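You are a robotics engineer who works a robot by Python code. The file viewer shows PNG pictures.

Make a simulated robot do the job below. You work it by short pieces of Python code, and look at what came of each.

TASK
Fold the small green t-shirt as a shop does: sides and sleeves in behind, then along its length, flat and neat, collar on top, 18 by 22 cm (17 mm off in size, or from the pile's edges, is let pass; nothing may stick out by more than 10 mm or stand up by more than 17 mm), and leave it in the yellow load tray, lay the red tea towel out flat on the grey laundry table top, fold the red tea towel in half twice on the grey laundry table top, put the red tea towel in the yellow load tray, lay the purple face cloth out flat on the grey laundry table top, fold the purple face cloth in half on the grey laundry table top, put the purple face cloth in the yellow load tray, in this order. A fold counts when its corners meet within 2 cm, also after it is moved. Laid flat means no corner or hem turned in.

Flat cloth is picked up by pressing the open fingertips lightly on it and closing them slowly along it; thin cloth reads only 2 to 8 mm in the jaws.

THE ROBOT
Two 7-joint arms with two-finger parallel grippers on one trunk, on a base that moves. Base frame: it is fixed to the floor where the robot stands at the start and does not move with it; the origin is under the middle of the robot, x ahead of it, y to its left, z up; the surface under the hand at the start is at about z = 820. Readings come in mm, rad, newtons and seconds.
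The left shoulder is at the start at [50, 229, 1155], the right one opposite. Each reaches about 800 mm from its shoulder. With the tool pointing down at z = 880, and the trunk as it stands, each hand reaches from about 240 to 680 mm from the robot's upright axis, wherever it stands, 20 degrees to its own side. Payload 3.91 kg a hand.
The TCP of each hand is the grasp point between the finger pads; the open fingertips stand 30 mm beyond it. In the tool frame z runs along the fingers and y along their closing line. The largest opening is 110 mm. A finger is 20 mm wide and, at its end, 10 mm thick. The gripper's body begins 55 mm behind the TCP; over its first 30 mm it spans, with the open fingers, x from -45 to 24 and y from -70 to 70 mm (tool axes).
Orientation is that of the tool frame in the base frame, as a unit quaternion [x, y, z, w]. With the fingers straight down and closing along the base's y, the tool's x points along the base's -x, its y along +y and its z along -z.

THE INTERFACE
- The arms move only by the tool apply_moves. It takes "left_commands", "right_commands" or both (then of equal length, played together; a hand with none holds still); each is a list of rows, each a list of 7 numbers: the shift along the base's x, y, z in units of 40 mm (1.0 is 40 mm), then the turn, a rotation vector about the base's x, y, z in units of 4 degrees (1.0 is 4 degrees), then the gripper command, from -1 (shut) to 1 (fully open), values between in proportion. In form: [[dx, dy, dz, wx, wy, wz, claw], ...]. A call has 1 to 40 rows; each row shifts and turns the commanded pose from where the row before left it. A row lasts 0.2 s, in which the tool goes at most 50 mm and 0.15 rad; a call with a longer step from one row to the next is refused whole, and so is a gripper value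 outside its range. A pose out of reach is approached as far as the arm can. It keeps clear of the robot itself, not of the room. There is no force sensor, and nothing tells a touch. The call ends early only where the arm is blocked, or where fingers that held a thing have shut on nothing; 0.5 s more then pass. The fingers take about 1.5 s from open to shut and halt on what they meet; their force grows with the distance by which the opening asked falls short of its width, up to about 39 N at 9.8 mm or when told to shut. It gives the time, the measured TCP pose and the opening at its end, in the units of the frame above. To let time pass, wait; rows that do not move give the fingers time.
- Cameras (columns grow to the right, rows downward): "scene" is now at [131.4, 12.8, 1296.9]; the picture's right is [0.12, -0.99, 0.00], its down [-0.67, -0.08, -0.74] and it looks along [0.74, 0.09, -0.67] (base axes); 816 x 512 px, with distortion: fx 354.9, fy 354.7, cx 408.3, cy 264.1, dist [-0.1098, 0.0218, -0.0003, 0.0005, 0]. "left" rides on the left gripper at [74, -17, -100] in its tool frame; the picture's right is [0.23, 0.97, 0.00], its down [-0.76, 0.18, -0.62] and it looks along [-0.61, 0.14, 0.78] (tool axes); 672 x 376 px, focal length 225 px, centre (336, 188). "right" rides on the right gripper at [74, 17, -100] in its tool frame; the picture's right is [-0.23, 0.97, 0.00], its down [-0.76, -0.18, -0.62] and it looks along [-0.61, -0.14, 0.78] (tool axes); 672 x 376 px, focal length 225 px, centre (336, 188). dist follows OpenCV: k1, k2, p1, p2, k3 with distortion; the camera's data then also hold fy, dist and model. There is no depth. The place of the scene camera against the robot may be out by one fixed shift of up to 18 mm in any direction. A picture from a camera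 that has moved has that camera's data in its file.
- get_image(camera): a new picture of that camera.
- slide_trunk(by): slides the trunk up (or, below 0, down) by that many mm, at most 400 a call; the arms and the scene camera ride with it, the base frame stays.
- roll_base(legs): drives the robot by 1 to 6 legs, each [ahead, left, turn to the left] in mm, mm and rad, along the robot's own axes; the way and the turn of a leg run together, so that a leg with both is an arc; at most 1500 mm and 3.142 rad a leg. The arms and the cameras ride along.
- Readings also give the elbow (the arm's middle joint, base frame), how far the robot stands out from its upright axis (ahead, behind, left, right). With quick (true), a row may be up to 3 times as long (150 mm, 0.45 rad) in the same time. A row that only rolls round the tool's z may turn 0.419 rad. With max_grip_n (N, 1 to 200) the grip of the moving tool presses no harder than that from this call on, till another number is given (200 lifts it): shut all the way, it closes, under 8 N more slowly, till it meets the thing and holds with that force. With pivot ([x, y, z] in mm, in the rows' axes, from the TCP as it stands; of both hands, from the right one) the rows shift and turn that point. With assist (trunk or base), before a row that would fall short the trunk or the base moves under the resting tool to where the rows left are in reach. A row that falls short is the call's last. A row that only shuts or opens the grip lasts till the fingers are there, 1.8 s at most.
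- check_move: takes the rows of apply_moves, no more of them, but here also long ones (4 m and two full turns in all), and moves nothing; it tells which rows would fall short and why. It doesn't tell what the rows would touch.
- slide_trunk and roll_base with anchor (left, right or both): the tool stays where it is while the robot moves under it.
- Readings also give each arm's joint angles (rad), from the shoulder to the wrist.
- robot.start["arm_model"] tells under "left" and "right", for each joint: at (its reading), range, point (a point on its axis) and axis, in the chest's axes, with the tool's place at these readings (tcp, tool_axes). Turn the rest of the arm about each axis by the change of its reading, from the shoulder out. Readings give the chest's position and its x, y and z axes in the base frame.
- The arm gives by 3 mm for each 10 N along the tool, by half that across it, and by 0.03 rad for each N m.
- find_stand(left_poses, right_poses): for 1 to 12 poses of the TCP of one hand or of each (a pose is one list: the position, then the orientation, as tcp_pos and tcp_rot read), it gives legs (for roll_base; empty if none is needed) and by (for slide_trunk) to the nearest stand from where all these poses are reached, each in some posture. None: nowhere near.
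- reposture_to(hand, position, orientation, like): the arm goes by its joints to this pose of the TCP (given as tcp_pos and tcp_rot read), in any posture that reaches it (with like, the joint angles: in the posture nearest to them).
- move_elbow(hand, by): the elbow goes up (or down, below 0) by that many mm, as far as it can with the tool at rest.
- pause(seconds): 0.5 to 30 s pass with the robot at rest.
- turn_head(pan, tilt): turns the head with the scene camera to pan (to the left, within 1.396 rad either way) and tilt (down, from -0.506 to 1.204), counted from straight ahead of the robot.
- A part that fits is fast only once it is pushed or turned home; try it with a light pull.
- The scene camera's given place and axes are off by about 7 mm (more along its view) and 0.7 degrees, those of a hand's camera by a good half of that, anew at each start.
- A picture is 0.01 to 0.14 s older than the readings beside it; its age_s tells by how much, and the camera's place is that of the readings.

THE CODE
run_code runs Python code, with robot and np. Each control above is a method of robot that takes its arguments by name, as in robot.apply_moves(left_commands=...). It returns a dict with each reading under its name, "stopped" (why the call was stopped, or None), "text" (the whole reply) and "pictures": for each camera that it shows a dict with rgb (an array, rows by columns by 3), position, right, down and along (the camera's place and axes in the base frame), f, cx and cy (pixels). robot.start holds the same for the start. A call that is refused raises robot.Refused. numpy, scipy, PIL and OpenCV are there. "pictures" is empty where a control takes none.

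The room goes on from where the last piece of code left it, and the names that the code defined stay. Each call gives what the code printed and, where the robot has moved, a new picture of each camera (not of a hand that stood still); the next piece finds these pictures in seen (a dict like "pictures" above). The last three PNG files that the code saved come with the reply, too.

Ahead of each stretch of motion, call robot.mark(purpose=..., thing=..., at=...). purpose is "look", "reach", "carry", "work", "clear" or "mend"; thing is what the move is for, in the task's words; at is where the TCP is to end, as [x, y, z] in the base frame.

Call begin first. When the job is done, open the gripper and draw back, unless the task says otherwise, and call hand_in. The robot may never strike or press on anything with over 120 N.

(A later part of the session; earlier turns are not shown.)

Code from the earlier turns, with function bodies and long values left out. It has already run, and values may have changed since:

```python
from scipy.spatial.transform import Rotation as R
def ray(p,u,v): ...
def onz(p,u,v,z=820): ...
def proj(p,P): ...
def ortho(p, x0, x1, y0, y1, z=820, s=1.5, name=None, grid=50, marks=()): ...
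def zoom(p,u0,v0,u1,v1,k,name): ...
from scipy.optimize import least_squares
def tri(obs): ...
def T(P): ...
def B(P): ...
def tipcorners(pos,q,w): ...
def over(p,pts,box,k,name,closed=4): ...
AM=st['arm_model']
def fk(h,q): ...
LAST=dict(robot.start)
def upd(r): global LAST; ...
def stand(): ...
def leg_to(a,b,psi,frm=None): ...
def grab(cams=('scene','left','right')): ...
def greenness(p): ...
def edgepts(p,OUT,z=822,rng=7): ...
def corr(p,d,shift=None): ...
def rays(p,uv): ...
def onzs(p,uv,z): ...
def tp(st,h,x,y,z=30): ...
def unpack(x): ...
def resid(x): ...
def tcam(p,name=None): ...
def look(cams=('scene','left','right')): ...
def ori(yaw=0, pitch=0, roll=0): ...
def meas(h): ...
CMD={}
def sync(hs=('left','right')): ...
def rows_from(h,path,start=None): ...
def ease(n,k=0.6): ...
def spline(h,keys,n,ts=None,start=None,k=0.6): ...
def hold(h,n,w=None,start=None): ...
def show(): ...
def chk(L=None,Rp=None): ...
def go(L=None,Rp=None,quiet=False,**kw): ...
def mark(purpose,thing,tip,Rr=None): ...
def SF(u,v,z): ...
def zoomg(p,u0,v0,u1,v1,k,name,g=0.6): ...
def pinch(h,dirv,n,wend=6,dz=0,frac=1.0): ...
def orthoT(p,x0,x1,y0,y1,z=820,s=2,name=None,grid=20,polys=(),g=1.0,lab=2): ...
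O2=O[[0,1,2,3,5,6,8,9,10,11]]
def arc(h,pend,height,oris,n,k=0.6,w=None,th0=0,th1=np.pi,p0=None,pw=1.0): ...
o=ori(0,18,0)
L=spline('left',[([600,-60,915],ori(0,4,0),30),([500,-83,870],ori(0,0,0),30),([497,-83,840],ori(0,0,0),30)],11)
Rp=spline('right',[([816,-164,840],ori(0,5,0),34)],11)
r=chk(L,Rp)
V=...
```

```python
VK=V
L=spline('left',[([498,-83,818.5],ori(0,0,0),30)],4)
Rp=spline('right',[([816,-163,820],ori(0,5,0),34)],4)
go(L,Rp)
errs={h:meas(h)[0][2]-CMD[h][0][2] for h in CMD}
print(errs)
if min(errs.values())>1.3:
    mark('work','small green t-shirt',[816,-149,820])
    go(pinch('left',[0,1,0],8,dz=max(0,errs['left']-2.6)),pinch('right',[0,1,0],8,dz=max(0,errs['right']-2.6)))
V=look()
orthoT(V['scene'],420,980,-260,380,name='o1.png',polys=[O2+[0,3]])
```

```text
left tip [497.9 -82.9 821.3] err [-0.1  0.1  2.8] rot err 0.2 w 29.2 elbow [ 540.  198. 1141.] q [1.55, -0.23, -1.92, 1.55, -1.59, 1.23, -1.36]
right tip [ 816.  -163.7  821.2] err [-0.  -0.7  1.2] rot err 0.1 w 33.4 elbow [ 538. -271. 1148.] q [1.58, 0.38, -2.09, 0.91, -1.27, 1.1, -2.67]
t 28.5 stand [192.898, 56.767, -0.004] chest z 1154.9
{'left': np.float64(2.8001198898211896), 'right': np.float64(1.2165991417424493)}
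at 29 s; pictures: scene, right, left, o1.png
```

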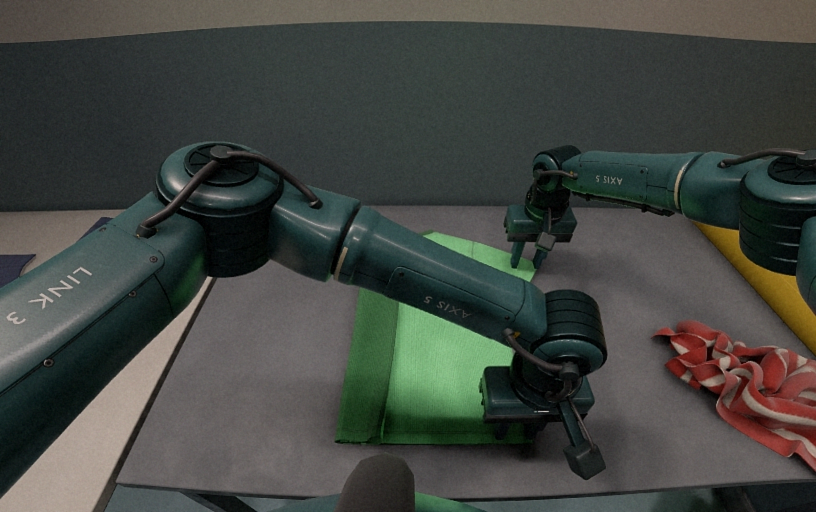

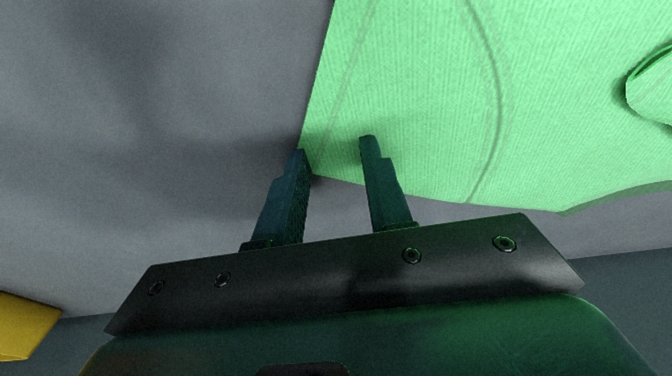

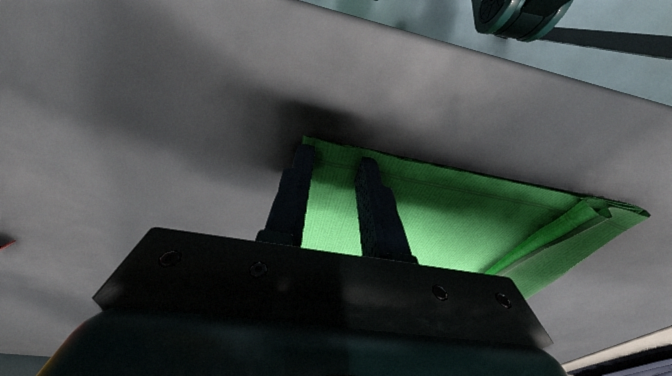

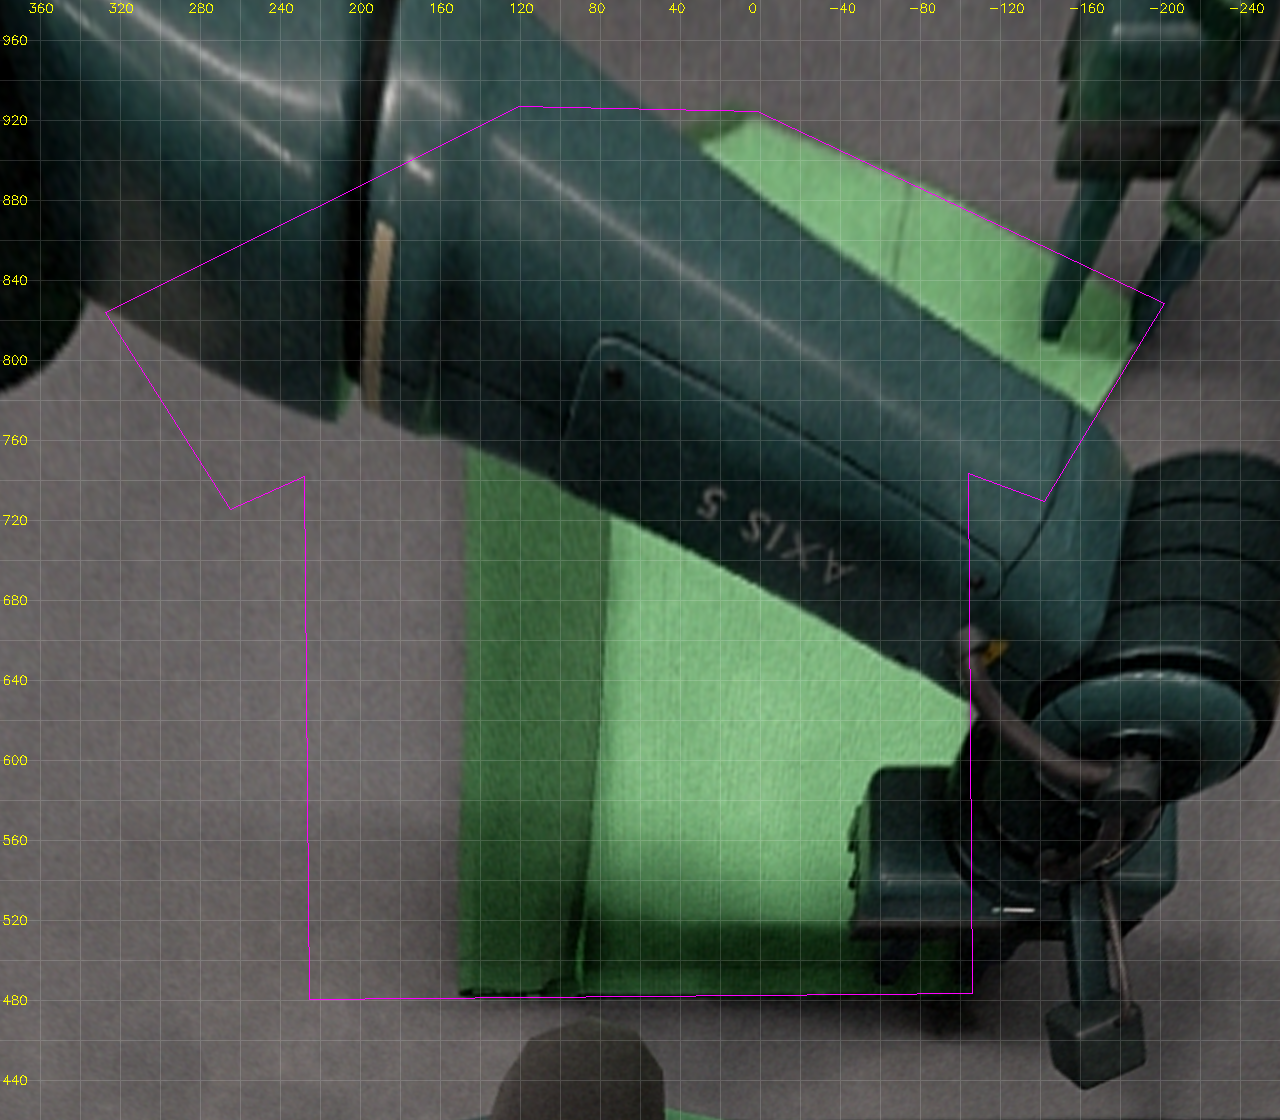

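```python
def pinch(h,dirv,n,wend=5,dz=0,frac=1.0,lead=0.5):
    p,Rr,w0=CMD[h];dirv=np.array(dirv,float);ws=list(np.linspace(w0,13,n-2)[1:])+[0,0,0];out=[]
    we=[max(w,wend) for w in ws]+[wend]
    for i,w in enumerate(ws):
        wl=we[i]*(1-lead)+we[i+1]*lead
        out.append((p+frac*dirv*(w0-wl)/2+[0,0,dz],Rr,w))
    return out
mark('work','small green t-shirt',[818,69,834],ori(0,24,-20))
go(pinch('left',[0,1,0],8),pinch('right',[0,1,0],8,dz=-1.3))
if min(LAST['left_grip_width'],LAST['right_grip_width'])>3.5:
    Rp=arc('right',[816,69,835],92,[ori(0,12,-8),ori(0,24,-18)],18)
    L=arc('left',[498,1,835],30,[ori(0,0,-22),ori(0,0,-45)],18)
    r=chk(L,Rp)
    if 'every row' in r['text']: go(L,Rp)
V=look()
orthoT(V['scene'],420,980,-160,280,z=824,s=2.4,name='o1.png')
orthoT(V['right'],640,980,-160,280,z=826,s=3,name='o2.png')
orthoT(V['left'],420,700,-160,280,z=826,s=3,name='o3.png')
```

```text
left tip [497.8 -72.  821.2] err [-0.2 -1.5  2.7] rot err 0.5 w 5.2 elbow [ 543.  209. 1143.] q [1.55, -0.19, -1.92, 1.6, -1.6, 1.22, -1.34]
right tip [ 816.7 -149.5  821.1] err [ 0.7 -1.   2.4] rot err 0.5 w 4.6 elbow [ 540. -262. 1148.] q [1.58, 0.35, -2.09, 0.9, -1.28, 1.1, -2.64]
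t 30.3 stand [192.986, 56.657, -0.004] chest z 1154.7
every row is in reach
left tip [498.2   0.9 835.6] err [ 0.2 -0.1  0.6] rot err 0.2 w 4.8 elbow [ 504.  440. 1089.] q [1.35, 0.58, -1.94, 2.13, -2.13, 0.49, -1.4]
right tip [816.2  68.6 835.6] err [ 0.2 -0.4  0.6] rot err 0.3 w 4.4 elbow [ 538.  -81. 1130.] q [1.52, -0.24, -2.1, 0.72, -1.74, 1.22, -2.1]
t 34.4 stand [192.986, 56.657, -0.004] chest z 1154.9
at 34 s; pictures: scene, right, left, o1.png, o2.png, o3.png
```

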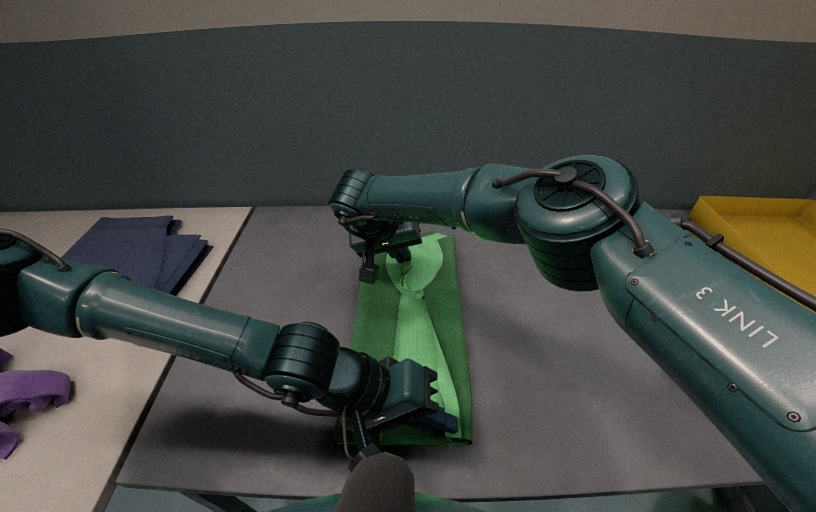

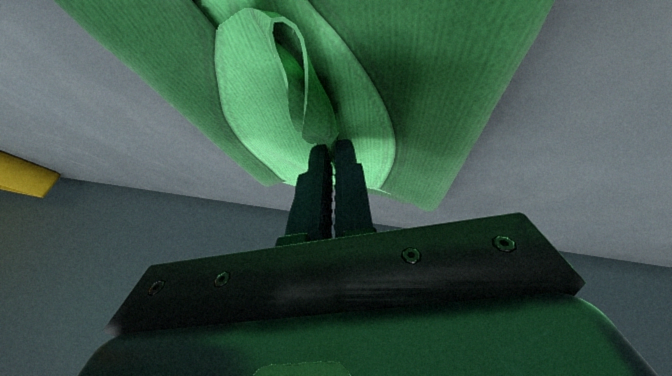

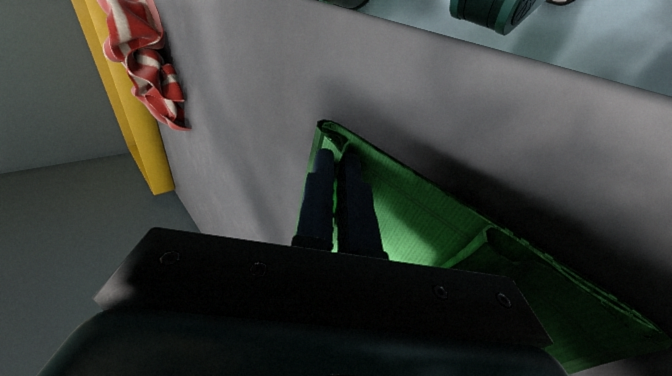

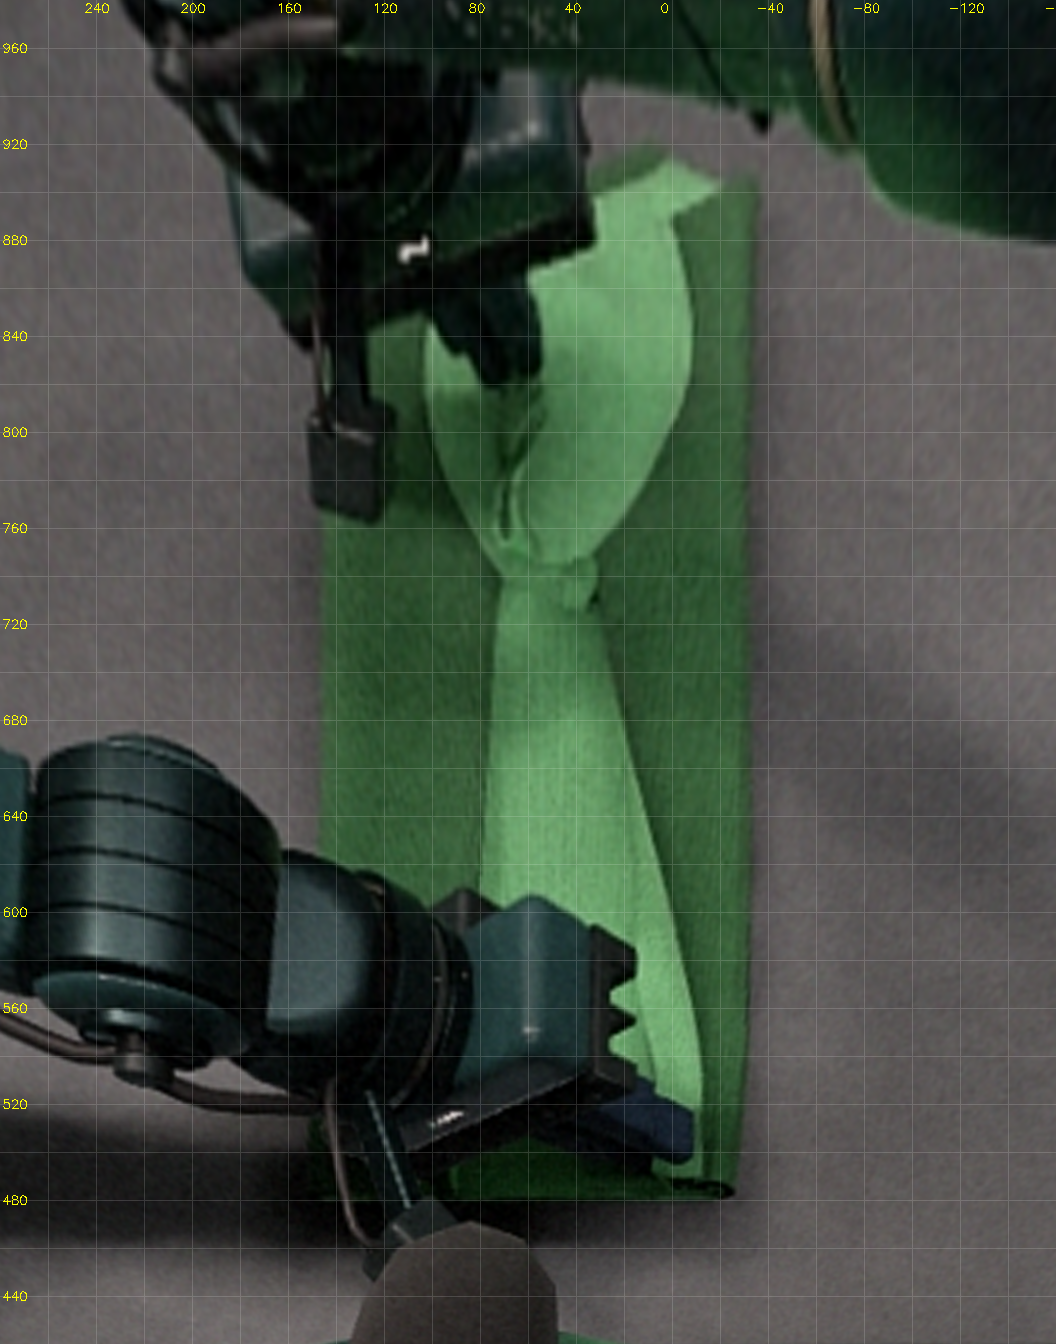

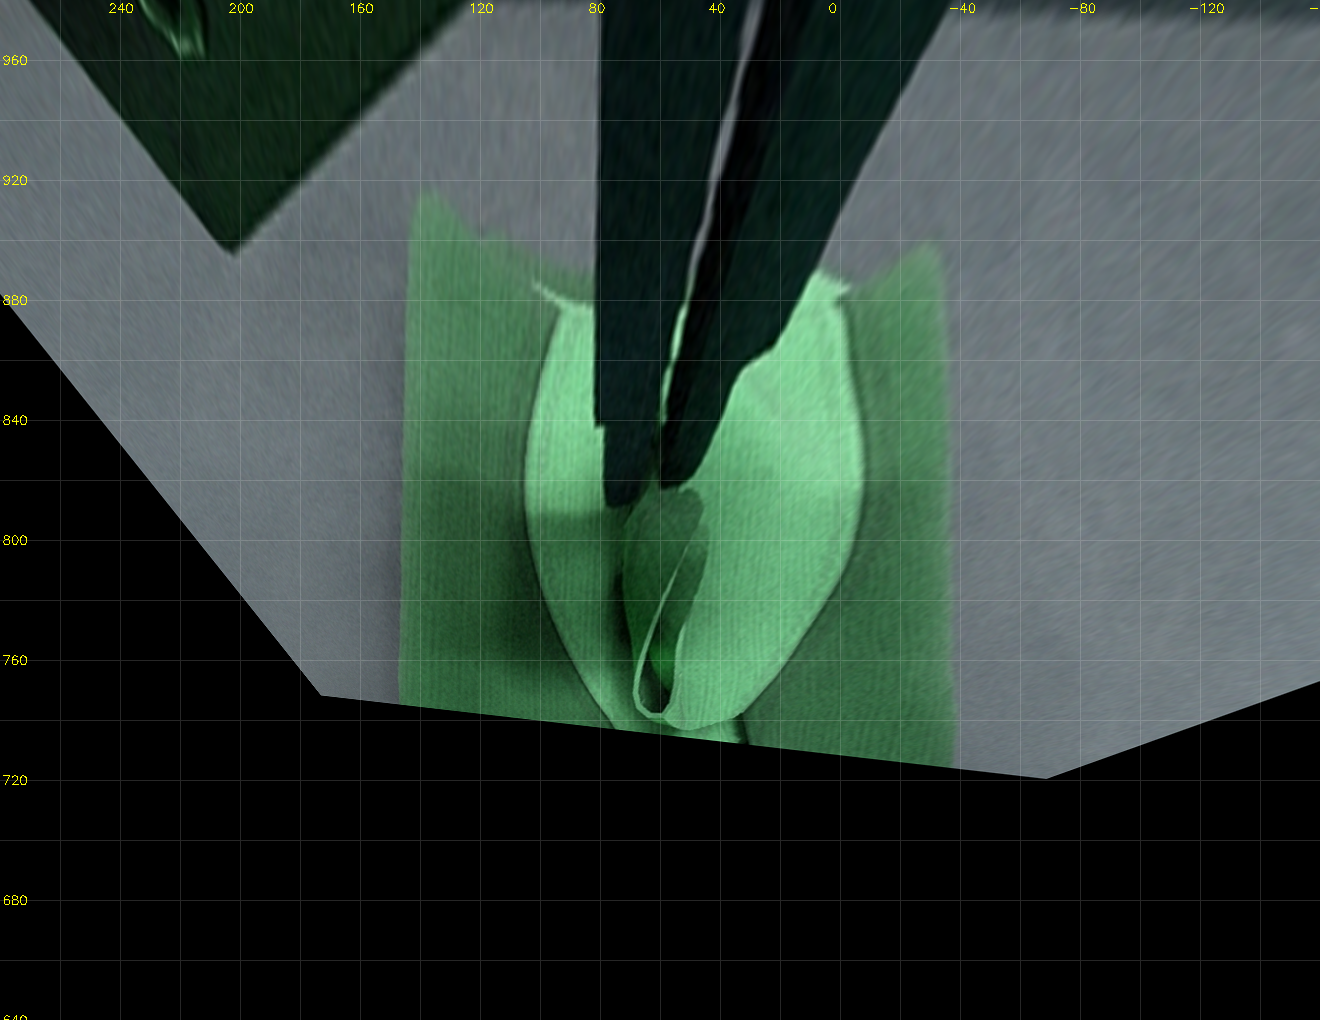

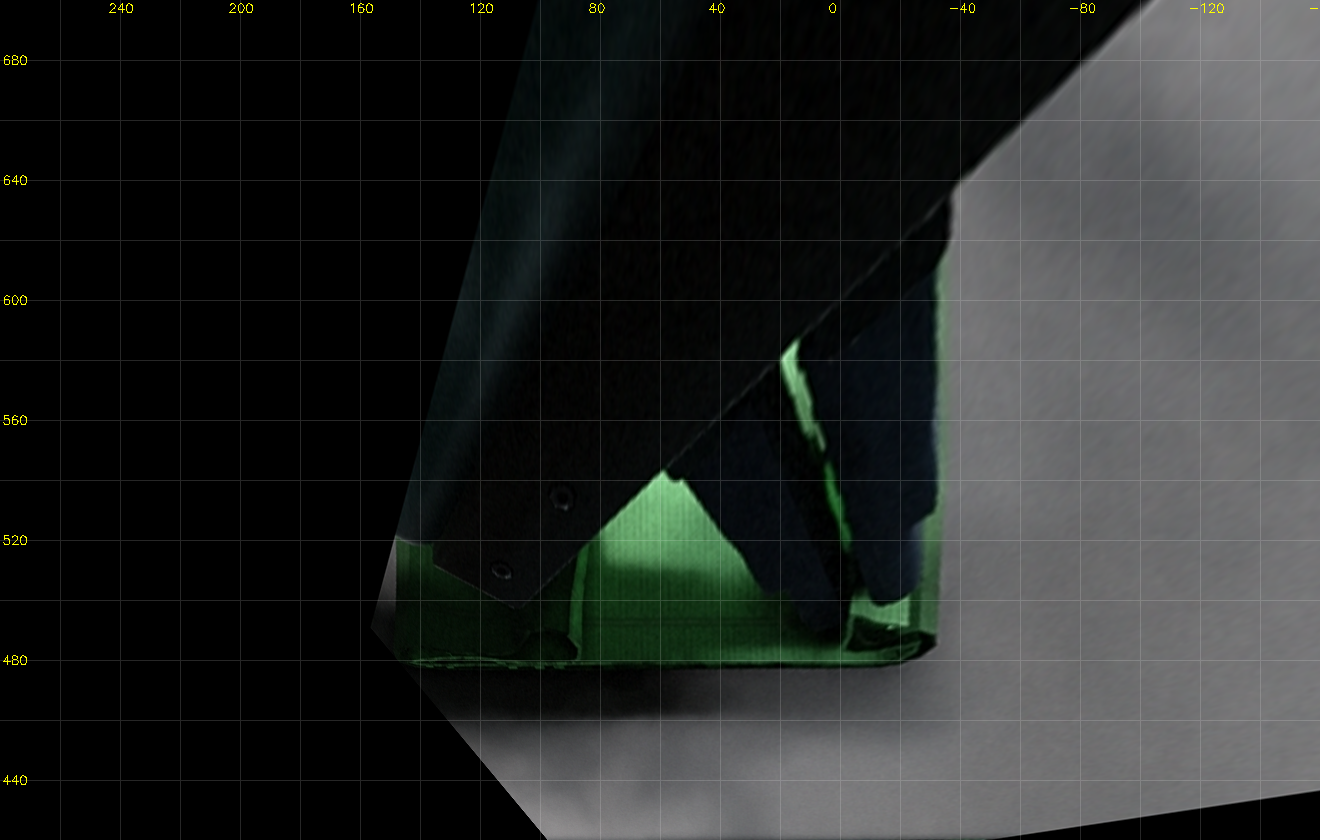

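```python
VK2=V
mark('work','small green t-shirt',[818,130,832],ori(0,20,0))
oL=CMD['left'][1]
A=np.array
Rp=[(A([816,70,837]),ori(0,24,-16),15),(A([816,70,842]),ori(0,23,-12),29),(A([815,69,845]),ori(0,22,-8),43),(A([814,67,844]),ori(0,21,-4),57),(A([813,65,839]),ori(0,20,0),68),(A([813,65,833]),ori(0,20,0),68)]
Rp+=spline('right',[([817,100,832.5],ori(0,20,0),56),([820,134,832],ori(0,20,0),30)],9,start=Rp[-1],k=0.4)
Rp+=spline('right',[([815,135,860],ori(0,20,0),30),([740,-60,960],ori(0,10,0),36)],10,start=Rp[-1])
L=[(A([498,-2,834.5]),oL,0),(A([498,-4,834]),oL,0),(A([498,-2,837]),oL,14),(A([498,0,839]),oL,20)]
L+=spline('left',[([498,25,860],oL,22),([500,190,930],ori(10,0,-10),34),([505,220,950],ori(40,-10,0),38)],21,start=L[-1],ts=[0.2,0.65,1],k=0.3)
r=chk(L,Rp)
if 'every row' in r['text']:
    go(L,Rp)
    V=look()
    orthoT(V['scene'],420,980,-160,280,z=824,s=2.4,name='o1.png')
    orthoT(V['right'],640,980,-160,280,z=826,s=3,name='o2.png')
```

```text
every row is in reach
left tip [504.8 219.4 950.4] err [-0.2 -0.6  0.4] rot err 0.2 w 38.4 elbow [ 433.  520. 1232.] q [2.0, 0.91, -2.0, 2.26, -1.26, 1.27, -1.2]
right tip [739.6 -60.5 960.4] err [-0.4 -0.5  0.4] rot err 0.1 w 36.5 elbow [ 521. -297. 1217.] q [1.81, 0.48, -1.85, 1.51, -1.5, 1.33, -2.13]
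t 40.1 stand [192.997, 56.756, -0.004] chest z 1154.9
at 40 s; pictures: scene, right, left, o1.png, o2.png
```

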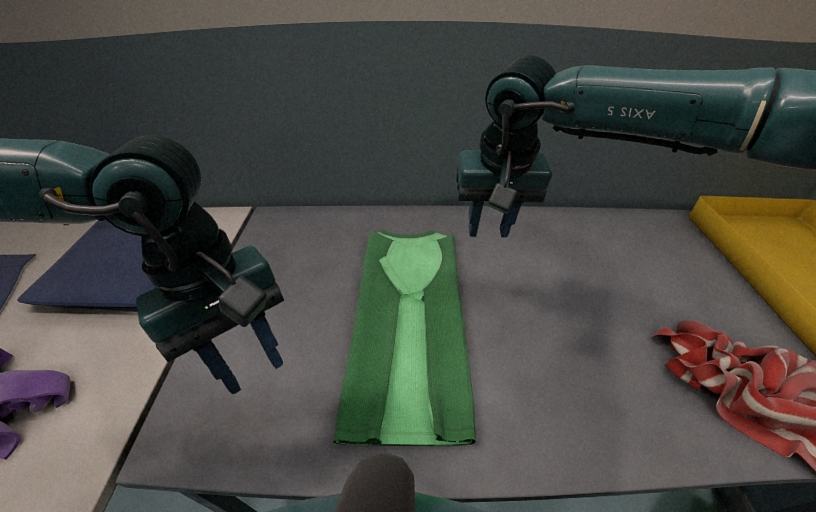

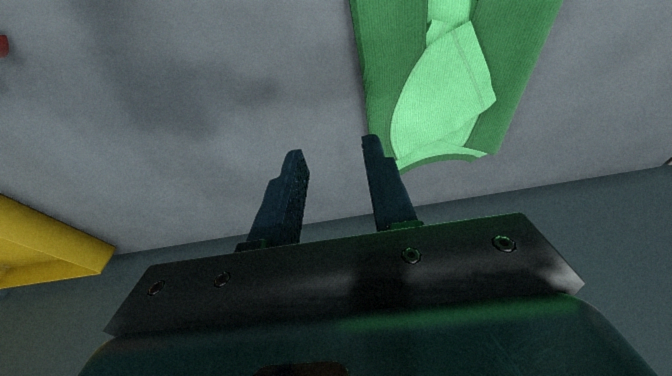

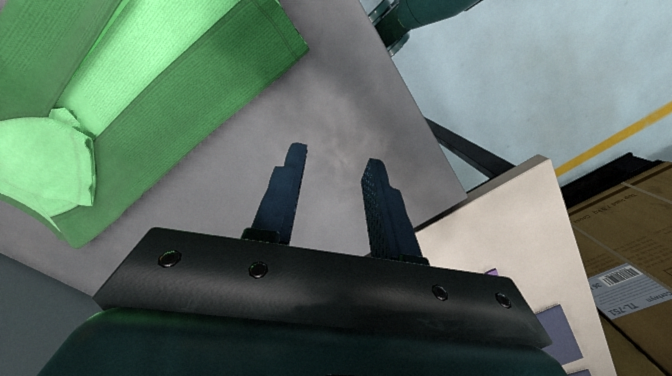

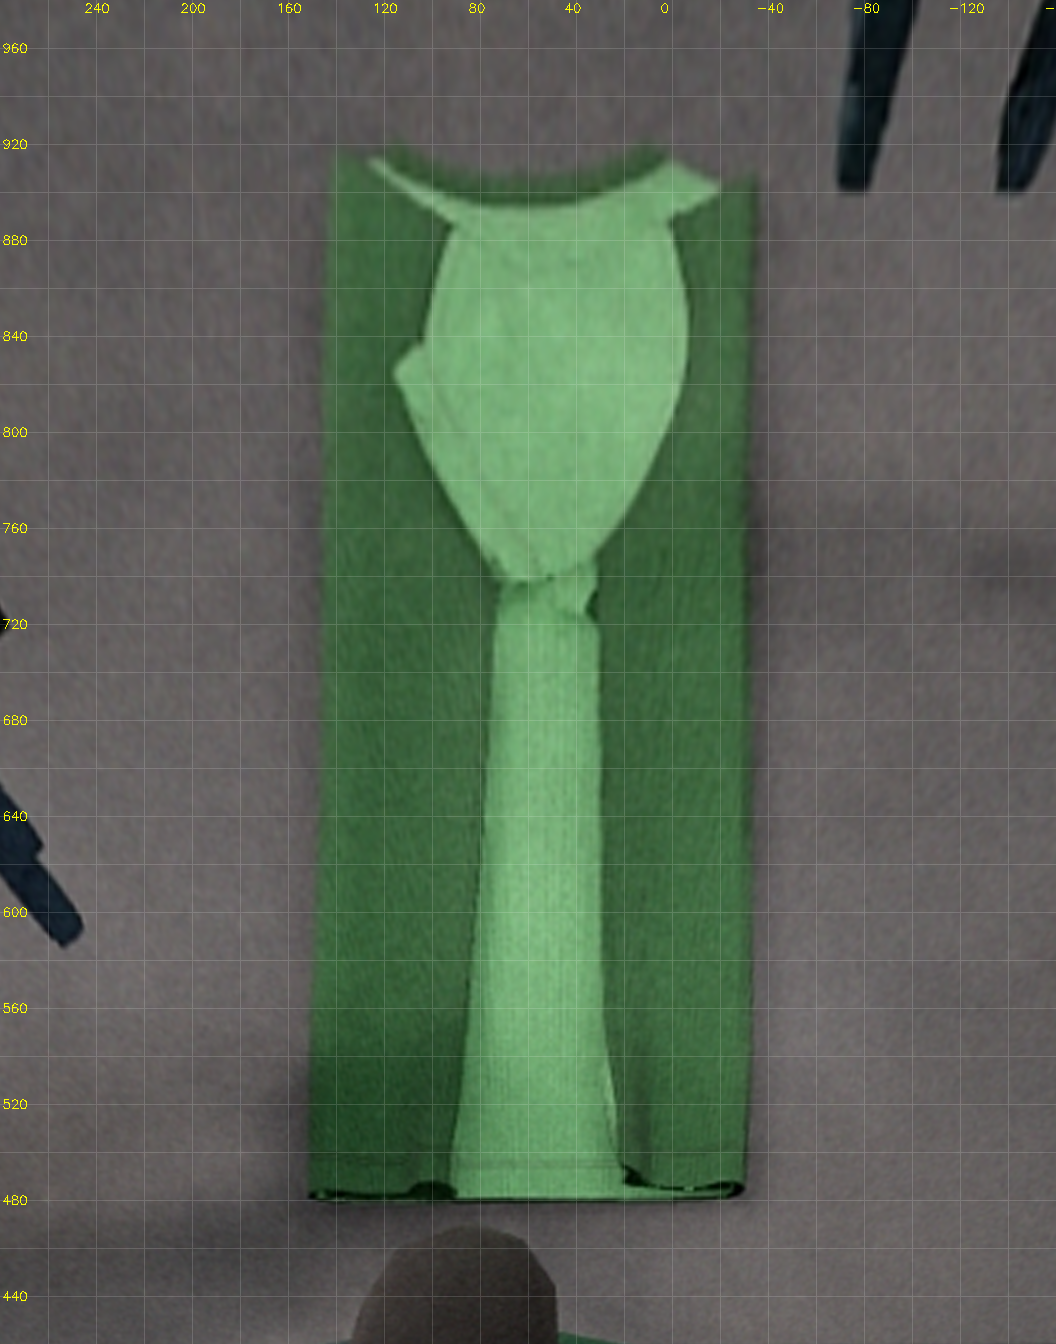

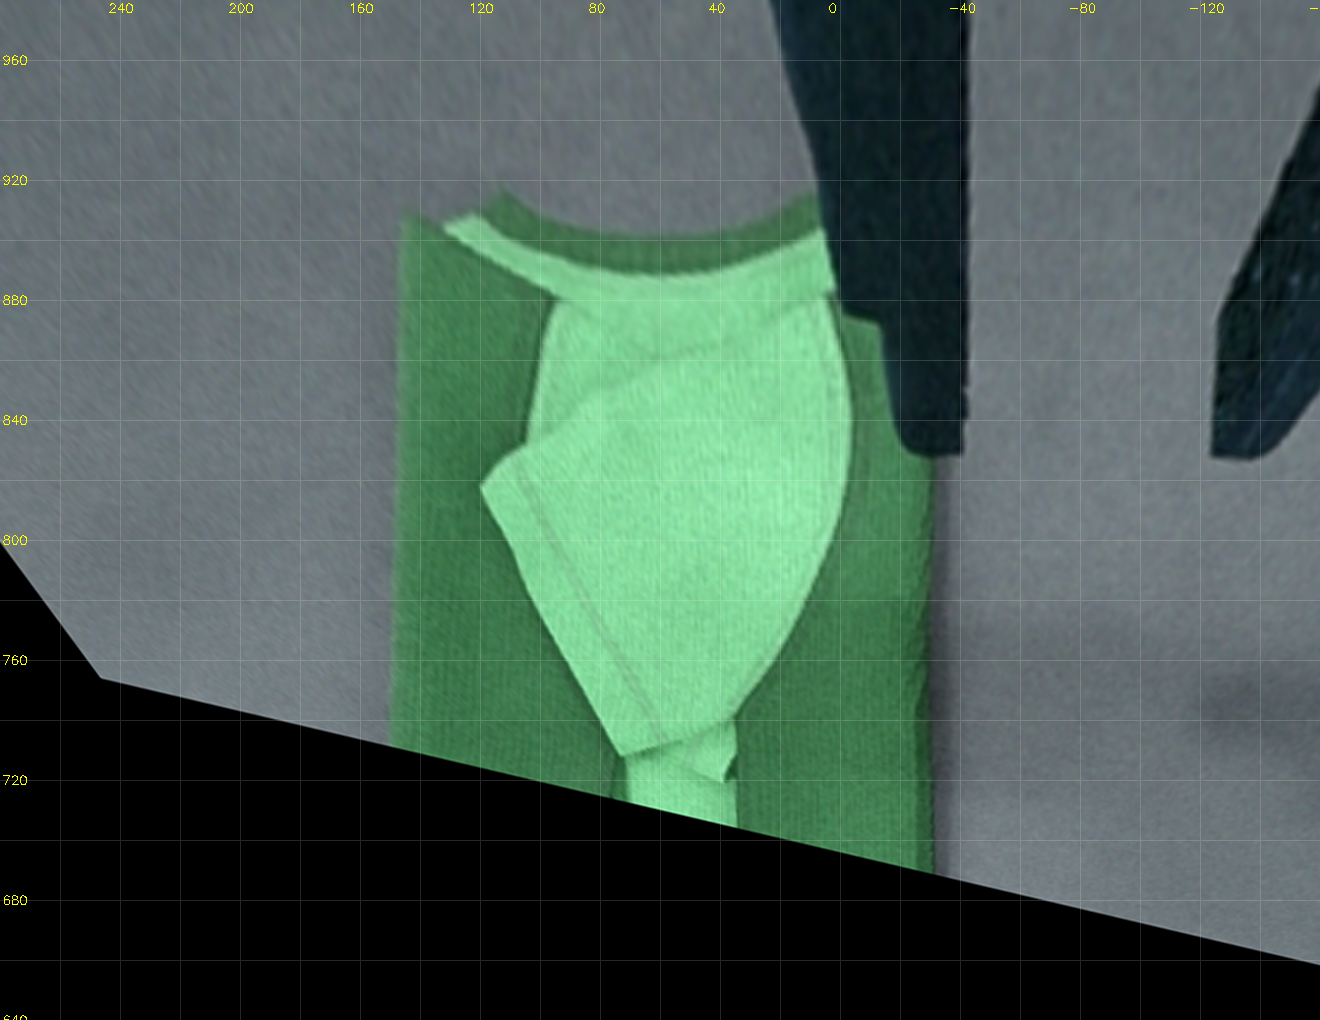

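```python
V2=V
zoomg(VK2['left'],300,0,620,70,4,'z1.png',0.6);zoomg(V['left'],340,0,520,80,6,'z2.png',0.6);zoomg(VK['left'],340,0,620,70,4,'z3.png',0.6)
for p,pts in((VK2['left'],[(345,8),(560,4),(452,15),(505,35),(540,0)]),(VK['left'],[(372,1),(470,30),(535,40),(560,0)])):
    print(p['position'])
    for uv in pts: print(uv,[onz(p,*uv,z)[:2].round() for z in(0,100,300,500,600)])
def ik(h,tip,Rr,st,zc=1155,q0=None,n=30,seed=0):
    a0,b0,psi=st;Rc=R.from_euler('z',-psi,degrees=True)
    pt=Rc.apply(np.array(tip,float)-Rr.apply([0,0,30])-[a0,b0,zc]);Rt=(Rc*Rr).as_matrix()
    lo,hi=np.array(AM[h]['range']).T;rng=np.random.default_rng(seed);out=[]
    qn=np.array(LAST[h+'_joint angles']) if q0 is None else np.array(q0)
    def f(q):
        p,M,_=fk(h,q);return np.r_[p-pt,300*R.from_matrix(M@Rt.T).as_rotvec(),0.3*(q-qn)]
    for i in range(n):
        s=least_squares(f,np.clip(qn if i==0 else rng.uniform(lo,hi),lo+.031,hi-.031),bounds=(lo+.03,hi-.03),max_nfev=60)
        out.append((np.linalg.norm(s.fun[:6]),s.x,Rc.inv().apply(fk(h,s.x)[2])+[a0,b0,zc]))
    return out
def ik1(h,tip,Rr,st,q0=None,zc=1155,pr=True):
    e,q,pts=ik(h,tip,Rr,st,zc,q0,1)[0]
    if pr: print(h,np.round(tip),'err %.1f'%e,np.round(q,2).tolist(),'elbow',pts[3].round(),'wrist',pts[5].round())
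    return q
```

```text
[421.2  75.8 935.2]
(345, 8) [array([ 413., -804.]), array([ 414., -710.]), array([ 416., -522.]), array([ 418., -334.]), array([ 418., -240.])]
(560, 4) [array([282., -59.]), array([297., -44.]), array([326., -16.]), array([356.,  13.]), array([371.,  28.])]
(452, 15) [array([ 352., -323.]), array([ 360., -280.]), array([ 374., -195.]), array([ 389., -110.]), array([397., -67.])]
(505, 35) [array([ 369., -140.]), array([ 374., -117.]), array([385., -71.]), array([397., -25.]), array([402.,  -2.])]
(540, 0) [array([ 281., -107.]), array([296., -87.]), array([326., -48.]), array([356.,  -9.]), array([371.,  10.])]
[ 420.6 -100.   964.9]
(372, 1) [array([376.,   7.]), array([380.,  -4.]), array([390., -26.]), array([399., -48.]), array([404., -60.])]
(470, 30) [array([372., 367.]), array([377., 319.]), array([387., 222.]), array([397., 125.]), array([402.,  77.])]
(535, 40) [array([345., 611.]), array([353., 537.]), array([368., 390.]), array([384., 242.]), array([392., 169.])]
(560, 0) [array([233., 606.]), array([252., 533.]), array([291., 387.]), array([330., 240.]), array([350., 167.])]
at 40 s; pictures: z1.png, z2.png, z3.png
```

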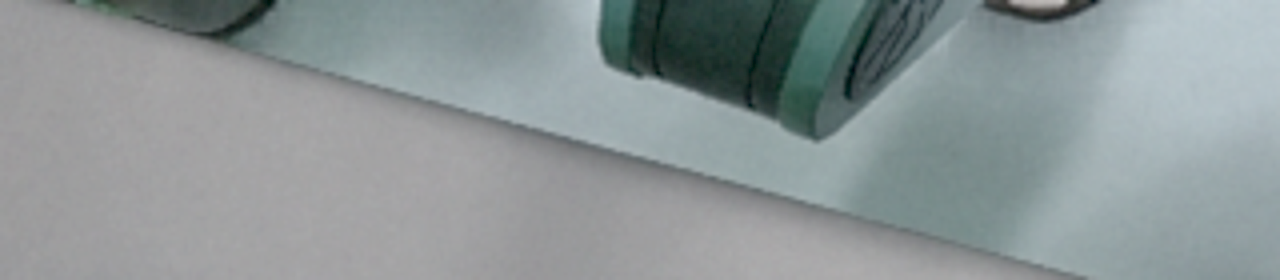

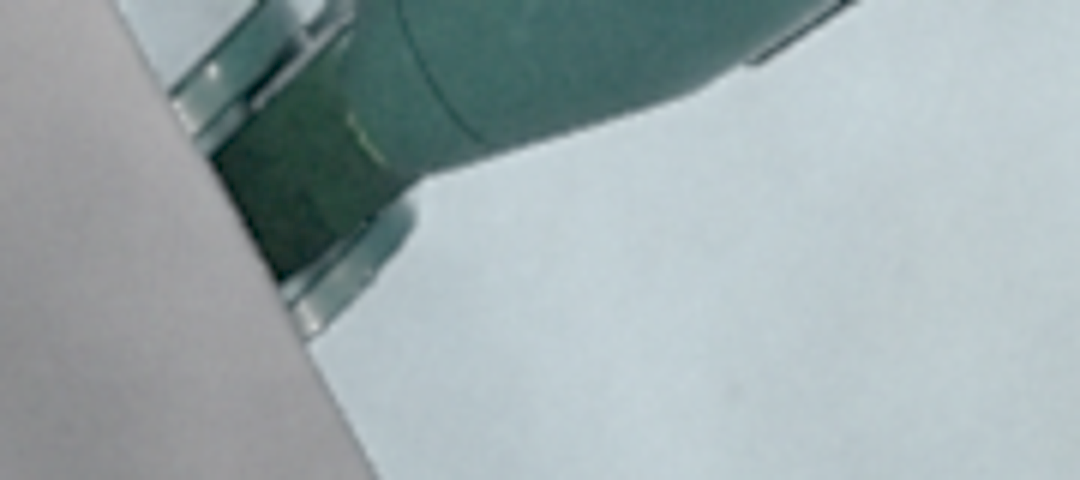

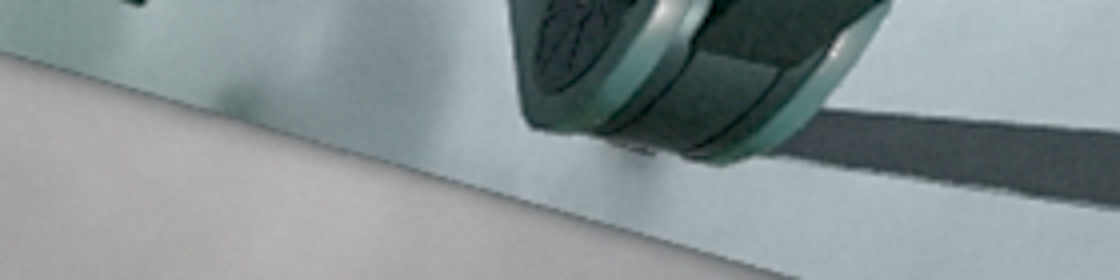

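```python
orthoT(V2['left'],-300,600,-300,900,z=50,s=0.9,grid=100,lab=1,name='o1.png',polys=[[(193,57),(194,58)]])
st2=(-30,57,0)
def oL_(back,sl=20): return ori(90,-sl,back)
def oR_(back,sl=20): return ori(-90,-sl,-back)
q=None
for tip,bk in(((509,128,824),0),((330,128,1020),-10),((400,128,995),0),((560,122,840),10),((620,122,836),0)):
    q=ik1('left',tip,oL_(bk),st2,q)
print('edge grasp')
for sl in(20,30):
  qq=q
  for tip,bk in(((500,128,900),-20),((380,128,860),-45),((415,120,826),-65),((400,120,950),-45),((420,120,1080),-10)):
    qq=ik1('left',tip,oL_(bk,sl),st2,qq)
print('tray')
for st3 in((220,-450,-20),(220,-450,-35),(200,-400,-30)):
    print(st3)
    ql=ik1('left',(480,-700,1070),oL_(0,25),st3,qq);ql=ik1('left',(700,-700,840),oL_(0,25),st3,ql);ql=ik1('left',(730,-700,840),oL_(0,25),st3,ql)
    qr=ik1('right',(480,-830,1070),oR_(0,15),st3,qq);qr=ik1('right',(700,-830,840),oR_(0,15),st3,qr);qr=ik1('right',(730,-830,840),oR_(0,15),st3,qr)
```

```text
left [509 128 824] err 0.0 [1.56, 0.43, -1.97, 1.29, -1.18, 0.93, -0.87] elbow [ 310.  398. 1144.] wrist [ 509.  203. 1031.]
left [ 330  128 1020] err 0.0 [2.07, 0.79, -1.84, 2.27, -1.37, 1.05, -0.16] elbow [ 226.  494. 1260.] wrist [ 294.  203. 1224.]
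left [400 128 995] err 0.0 [1.9, 0.69, -1.82, 1.88, -1.19, 1.14, -0.46] elbow [ 260.  468. 1231.] wrist [ 400.  203. 1202.]
left [560 122 840] err 0.0 [1.44, 0.15, -1.77, 0.62, -1.07, 1.35, -1.16] elbow [ 326.  313. 1110.] wrist [ 596.  197. 1044.]
left [620 122 836] err 4.6 [1.4, -0.08, -1.74, 0.13, -1.09, 1.31, -1.44] elbow [ 322.  241. 1098.] wrist [ 615.  198. 1043.]
edge grasp
left [500 128 900] err 0.0 [1.56, 0.65, -1.74, 1.75, -1.78, 0.93, -0.46] elbow [ 279.  458. 1148.] wrist [ 429.  203. 1094.]
left [380 128 860] err 17.3 [0.79, 0.83, -1.32, 2.34, -2.83, 1.18, -0.21] elbow [ 183.  501. 1001.] wrist [ 247.  208. 1019.]
left [415 120 826] err 1.9 [-0.39, -0.37, -0.11, 2.13, -2.83, 0.75, -2.17] elbow [-70. 172. 881.] wrist [227. 197. 912.]
left [400 120 950] err 0.0 [0.39, 0.36, -0.61, 2.4, -2.83, 1.64, -0.82] elbow [146. 384. 888.] wrist [ 254.  195. 1096.]
left [ 420  120 1080] err 0.0 [1.23, 0.39, -0.68, 1.86, -1.78, 1.98, -0.37] elbow [ 300.  392. 1072.] wrist [ 384.  195. 1284.]
left [500 128 900] err 0.0 [1.44, 0.74, -1.64, 1.74, -1.67, 0.81, -0.66] elbow [ 261.  479. 1122.] wrist [ 435.  238. 1079.]
left [380 128 860] err 0.0 [0.51, 0.89, -1.08, 2.32, -2.83, 0.92, -0.4] elbow [130. 515. 976.] wrist [245. 238. 995.]
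left [415 120 826] err 0.0 [-0.2, 0.29, -0.39, 2.1, -2.83, 0.61, -1.47] elbow [-21. 367. 858.] wrist [242. 230. 906.]
left [400 120 950] err 0.0 [0.21, 0.23, -0.35, 2.39, -2.67, 1.55, -1.11] elbow [102. 349. 862.] wrist [ 265.  230. 1085.]
left [ 420  120 1080] err 0.0 [1.07, 0.34, -0.48, 1.9, -1.82, 1.98, -0.46] elbow [ 287.  381. 1028.] wrist [ 387.  230. 1268.]
tray
(220, -450, -20)
left [ 480 -700 1070] err 0.0 [1.34, -0.1, -1.0, 1.86, -1.92, 1.83, 0.53] elbow [ 612. -400. 1095.] wrist [ 480. -607. 1269.]
left [ 700 -700  840] err 0.0 [1.05, 0.14, -1.15, 1.27, -2.06, 1.28, -0.26] elbow [ 611. -321. 1009.] wrist [ 700. -607. 1039.]
left [ 730 -700  840] err 0.0 [1.09, 0.11, -1.12, 1.13, -2.02, 1.27, -0.36] elbow [ 613. -331. 1018.] wrist [ 730. -607. 1039.]
right [ 480 -830 1070] err 0.0 [1.3, 1.09, -0.8, 1.94, -1.24, 1.98, -0.98] elbow [ 243. -987. 1127.] wrist [ 480. -887. 1283.]
right [ 700 -830  840] err 0.0 [1.21, 0.47, -1.17, 0.95, -1.71, 1.55, -1.5] elbow [ 399. -890. 1061.] wrist [ 700. -887. 1053.]
right [ 730 -830  840] err 0.0 [1.27, 0.33, -1.17, 0.69, -1.72, 1.54, -1.62] elbow [ 431. -858. 1073.] wrist [ 730. -887. 1053.]
(220, -450, -35)
left [ 480 -700 1070] err 0.0 [1.26, 0.1, -0.89, 2.07, -1.93, 1.98, 0.7] elbow [ 646. -451. 1073.] wrist [ 480. -607. 1269.]
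left [ 700 -700  840] err 0.0 [0.85, 0.46, -0.91, 1.59, -2.16, 1.39, -0.13] elbow [ 646. -318.  977.] wrist [ 700. -607. 1039.]
left [ 730 -700  840] err 0.0 [0.89, 0.46, -0.89, 1.48, -2.13, 1.37, -0.22] elbow [ 650. -322.  984.] wrist [ 730. -607. 1039.]
right [ 480 -830 1070] err 0.0 [1.45, 0.69, -0.99, 1.7, -1.34, 1.98, -1.09] elbow [ 228. -960. 1136.] wrist [ 480. -887. 1283.]
right [ 700 -830  840] err 7.5 [1.37, -0.18, -1.18, 0.13, -1.77, 1.5, -1.9] elbow [ 415. -777. 1104.] wrist [ 692. -884. 1054.]
right [ 730 -830  840] err 30.9 [1.38, -0.2, -1.18, 0.13, -1.77, 1.46, -1.88] elbow [ 417. -772. 1105.] wrist [ 696. -874. 1057.]
(200, -400, -30)
left [ 480 -700 1070] err 0.0 [1.21, -0.12, -0.85, 1.78, -2.12, 1.98, 0.44] elbow [ 584. -417. 1061.] wrist [ 480. -607. 1269.]
left [ 700 -700  840] err 0.0 [0.96, 0.16, -0.89, 1.21, -2.22, 1.37, -0.3] elbow [ 600. -328.  988.] wrist [ 700. -607. 1039.]
left [ 730 -700  840] err 0.0 [1.01, 0.14, -0.87, 1.08, -2.19, 1.34, -0.39] elbow [ 604. -337. 1001.] wrist [ 730. -607. 1039.]
right [ 480 -830 1070] err 0.0 [1.49, 0.82, -1.03, 1.58, -1.35, 1.98, -1.25] elbow [ 214. -922. 1146.] wrist [ 480. -887. 1283.]
right [ 700 -830  840] err 22.1 [1.38, -0.03, -1.16, 0.13, -1.76, 1.5, -1.96] elbow [ 407. -752. 1105.] wrist [ 677. -876. 1056.]
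right [ 730 -830  840] err 44.9 [1.39, -0.05, -1.16, 0.13, -1.77, 1.46, -1.94] elbow [ 410. -746. 1107.] wrist [ 682. -866. 1060.]
at 40 s; pictures: o1.png
```

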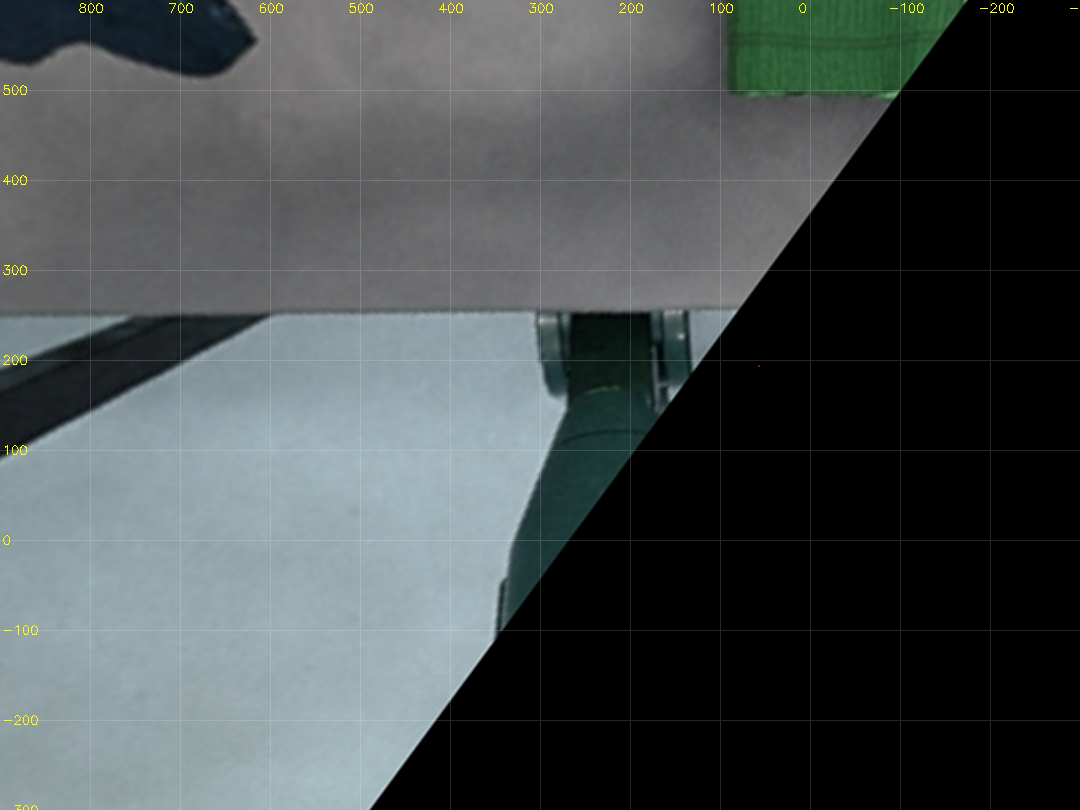

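```python
def virt(st,key,dz=0):
    a,b,ps=stand();Rr=R.from_euler('z',ps-np.radians(st[2]))
    return (Rr.apply(np.array(key[0],float)-[st[0],st[1],0])+[a,b,-dz],Rr*key[1],key[2] if len(key)>2 else 30)
def chkv(seq,pr=True):
    L=[virt(s,l,s[3] if len(s)>3 else 0) for s,l,r in seq];Rp=[virt(s,r,s[3] if len(s)>3 else 0) for s,l,r in seq]
    try: t=robot.check_move(left_commands=rows_from('left',L),right_commands=rows_from('right',Rp))['text']
    except robot.Refused as e: t='refused '+str(e)
    if pr: print(t[:600])
    return t
def pair(st,a,z,bk,bl=128,br=-7,sl=20,sr=20): return (st,((a,bl,z),oL_(bk,sl)),((a,br,z),oR_(bk,sr)))
st2=(0,57,0)
seq=[pair(st2,509,860,0),pair(st2,509,824,0),pair(st2,330,1020,0),pair(st2,400,995,5),pair(st2,560,840,15),pair(st2,615,836,0)]
chkv(seq)
for st3 in((0,57,0),(-100,57,0),(-100,57,0,-100),(-60,150,0),(-100,180,0),(-100,180,0,-80)):
  for pit,sl,sr in((55,20,20),(55,35,15),(65,35,15),(65,30,30)):
    s=[pair(st2,560,900,0),pair(st3,400,930,-30,sl=sl,sr=sr),pair(st3,365,850,-pit,sl=sl,sr=sr),pair(st3,415,826,-pit,115,-5,sl,sr),pair(st3,400,950,-40,115,-5,sl,sr),pair(st3,420,1070,-10,115,-5,sl,sr)]
    print(st3,pit,sl,sr,chkv(s,False)[:230])
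```

```text
every row is in reach
(0, 57, 0) 55 20 20 left hand would fall short: row 3, 4, 5 (row 3: joint 5 at its end (1 is at the shoulder); short by 49.0 mm and 0.209 rad; another posture of the arm reaches the last pose; with assist the robot looks for a place from which the ro
(0, 57, 0) 55 35 15 right hand would fall short: row 3, 4, 5 (row 3: joint 5 at its end (1 is at the shoulder); short by 41.0 mm and 0.175 rad; another posture of the arm reaches the last pose; with assist the robot looks for a place from which the r
(0, 57, 0) 65 35 15 right hand would fall short: row 3, 4, 5 (row 3: joint 5 at its end (1 is at the shoulder); short by 56.0 mm and 0.332 rad; another posture of the arm reaches the last pose; with assist the robot looks for a place from which the r
(0, 57, 0) 65 30 30 every row is in reach
(-100, 57, 0) 55 20 20 left hand would fall short: row 3, 4, 5 (row 3: joint 5 at its end (1 is at the shoulder); short by 30.0 mm and 0.14 rad; another posture of the arm reaches the last pose; with assist the robot looks for a place from which the row
(-100, 57, 0) 55 35 15 right hand would fall short: row 3, 4, 5 (row 3: joint 5 at its end (1 is at the shoulder); short by 28.0 mm and 0.122 rad; another posture of the arm reaches the last pose; with assist the robot looks for a place from which the r
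(-100, 57, 0) 65 35 15 right hand would fall short: row 3, 4, 5 (row 3: joint 5 at its end (1 is at the shoulder); short by 46.0 mm and 0.262 rad; another posture of the arm reaches the last pose; with assist the robot looks for a place from which the r
(-100, 57, 0) 65 30 30 every row is in reach
(-100, 57, 0, -100) 55 20 20 every row is in reach
(-100, 57, 0, -100) 55 35 15 every row is in reach
(-100, 57, 0, -100) 65 35 15 right hand would fall short: row 3, 4 (row 3: joint 5 at its end (1 is at the shoulder); short by 20.0 mm and 0.122 rad; another posture of the arm reaches the last pose; with assist the robot looks for a place from which the rows
(-100, 57, 0, -100) 65 30 30 every row is in reach
(-60, 150, 0) 55 20 20 left hand would fall short: row 3, 4 (row 3: joint 3, 5 at its end (1 is at the shoulder); short by 20.0 mm and 0.087 rad; another posture of the arm reaches the last pose; with assist the robot looks for a place from which the ro
(-60, 150, 0) 55 35 15 left hand would fall short: row 3, 4 (row 3: joint 5 at its end (1 is at the shoulder); short by 28.0 mm and 0.122 rad; another posture of the arm reaches the last pose; with assist the robot looks for a place from which the rows 
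(-60, 150, 0) 65 35 15 left hand would fall short: row 3, 4, 5 (row 3: joint 5 at its end (1 is at the shoulder); short by 48.0 mm and 0.297 rad; another posture of the arm reaches the last pose; with assist the robot looks for a place from which the ro
(-60, 150, 0) 65 30 30 left hand would fall short: row 3, 4, 5 (row 3: joint 5 at its end (1 is at the shoulder); short by 55.0 mm and 0.332 rad; another posture of the arm reaches the last pose; with assist the robot looks for a place from which the ro
(-100, 180, 0) 55 20 20 left hand would fall short: row 4 (row 4: joint 3, 5 at its end (1 is at the shoulder); short by 48.0 mm and 0.017 rad; another posture of the arm reaches the last pose; with assist the robot looks for a place from which the rows 
(-100, 180, 0) 55 35 15 left hand would fall short: row 3, 4 (row 3: joint 5 at its end (1 is at the shoulder); short by 28.0 mm and 0.122 rad; another posture of the arm reaches the last pose; with assist the robot looks for a place from which the rows 
(-100, 180, 0) 65 35 15 left hand would fall short: row 3, 4, 5 (row 3: joint 5 at its end (1 is at the shoulder); short by 47.0 mm and 0.279 rad; another posture of the arm reaches the last pose; with assist the robot looks for a place from which the ro
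(-100, 180, 0) 65 30 30 left hand would fall short: row 3, 4, 5 (row 3: joint 5 at its end (1 is at the shoulder); short by 49.0 mm and 0.297 rad; another posture of the arm reaches the last pose; with assist the robot looks for a place from which the ro
(-100, 180, 0, -80) 55 20 20 every row is in reach
(-100, 180, 0, -80) 55 35 15 left hand would fall short: row 3, 4 (row 3: joint 5 at its end (1 is at the shoulder); short by 8.0 mm and 0.035 rad; another posture of the arm reaches the last pose; with assist the robot looks for a place from which the rows a
(-100, 180, 0, -80) 65 35 15 left hand would fall short: row 3, 4 (row 3: joint 5 at its end (1 is at the shoulder); short by 29.0 mm and 0.175 rad; another posture of the arm reaches the last pose; with assist the robot looks for a place from which the rows 
(-100, 180, 0, -80) 65 30 30 left hand would fall short: row 3, 4, 5 (row 3: joint 5 at its end (1 is at the shoulder); short by 30.0 mm and 0.175 rad; another posture of the arm reaches the last pose; with assist the robot looks for a place from which the ro
at 40 s; pictures: scene
```

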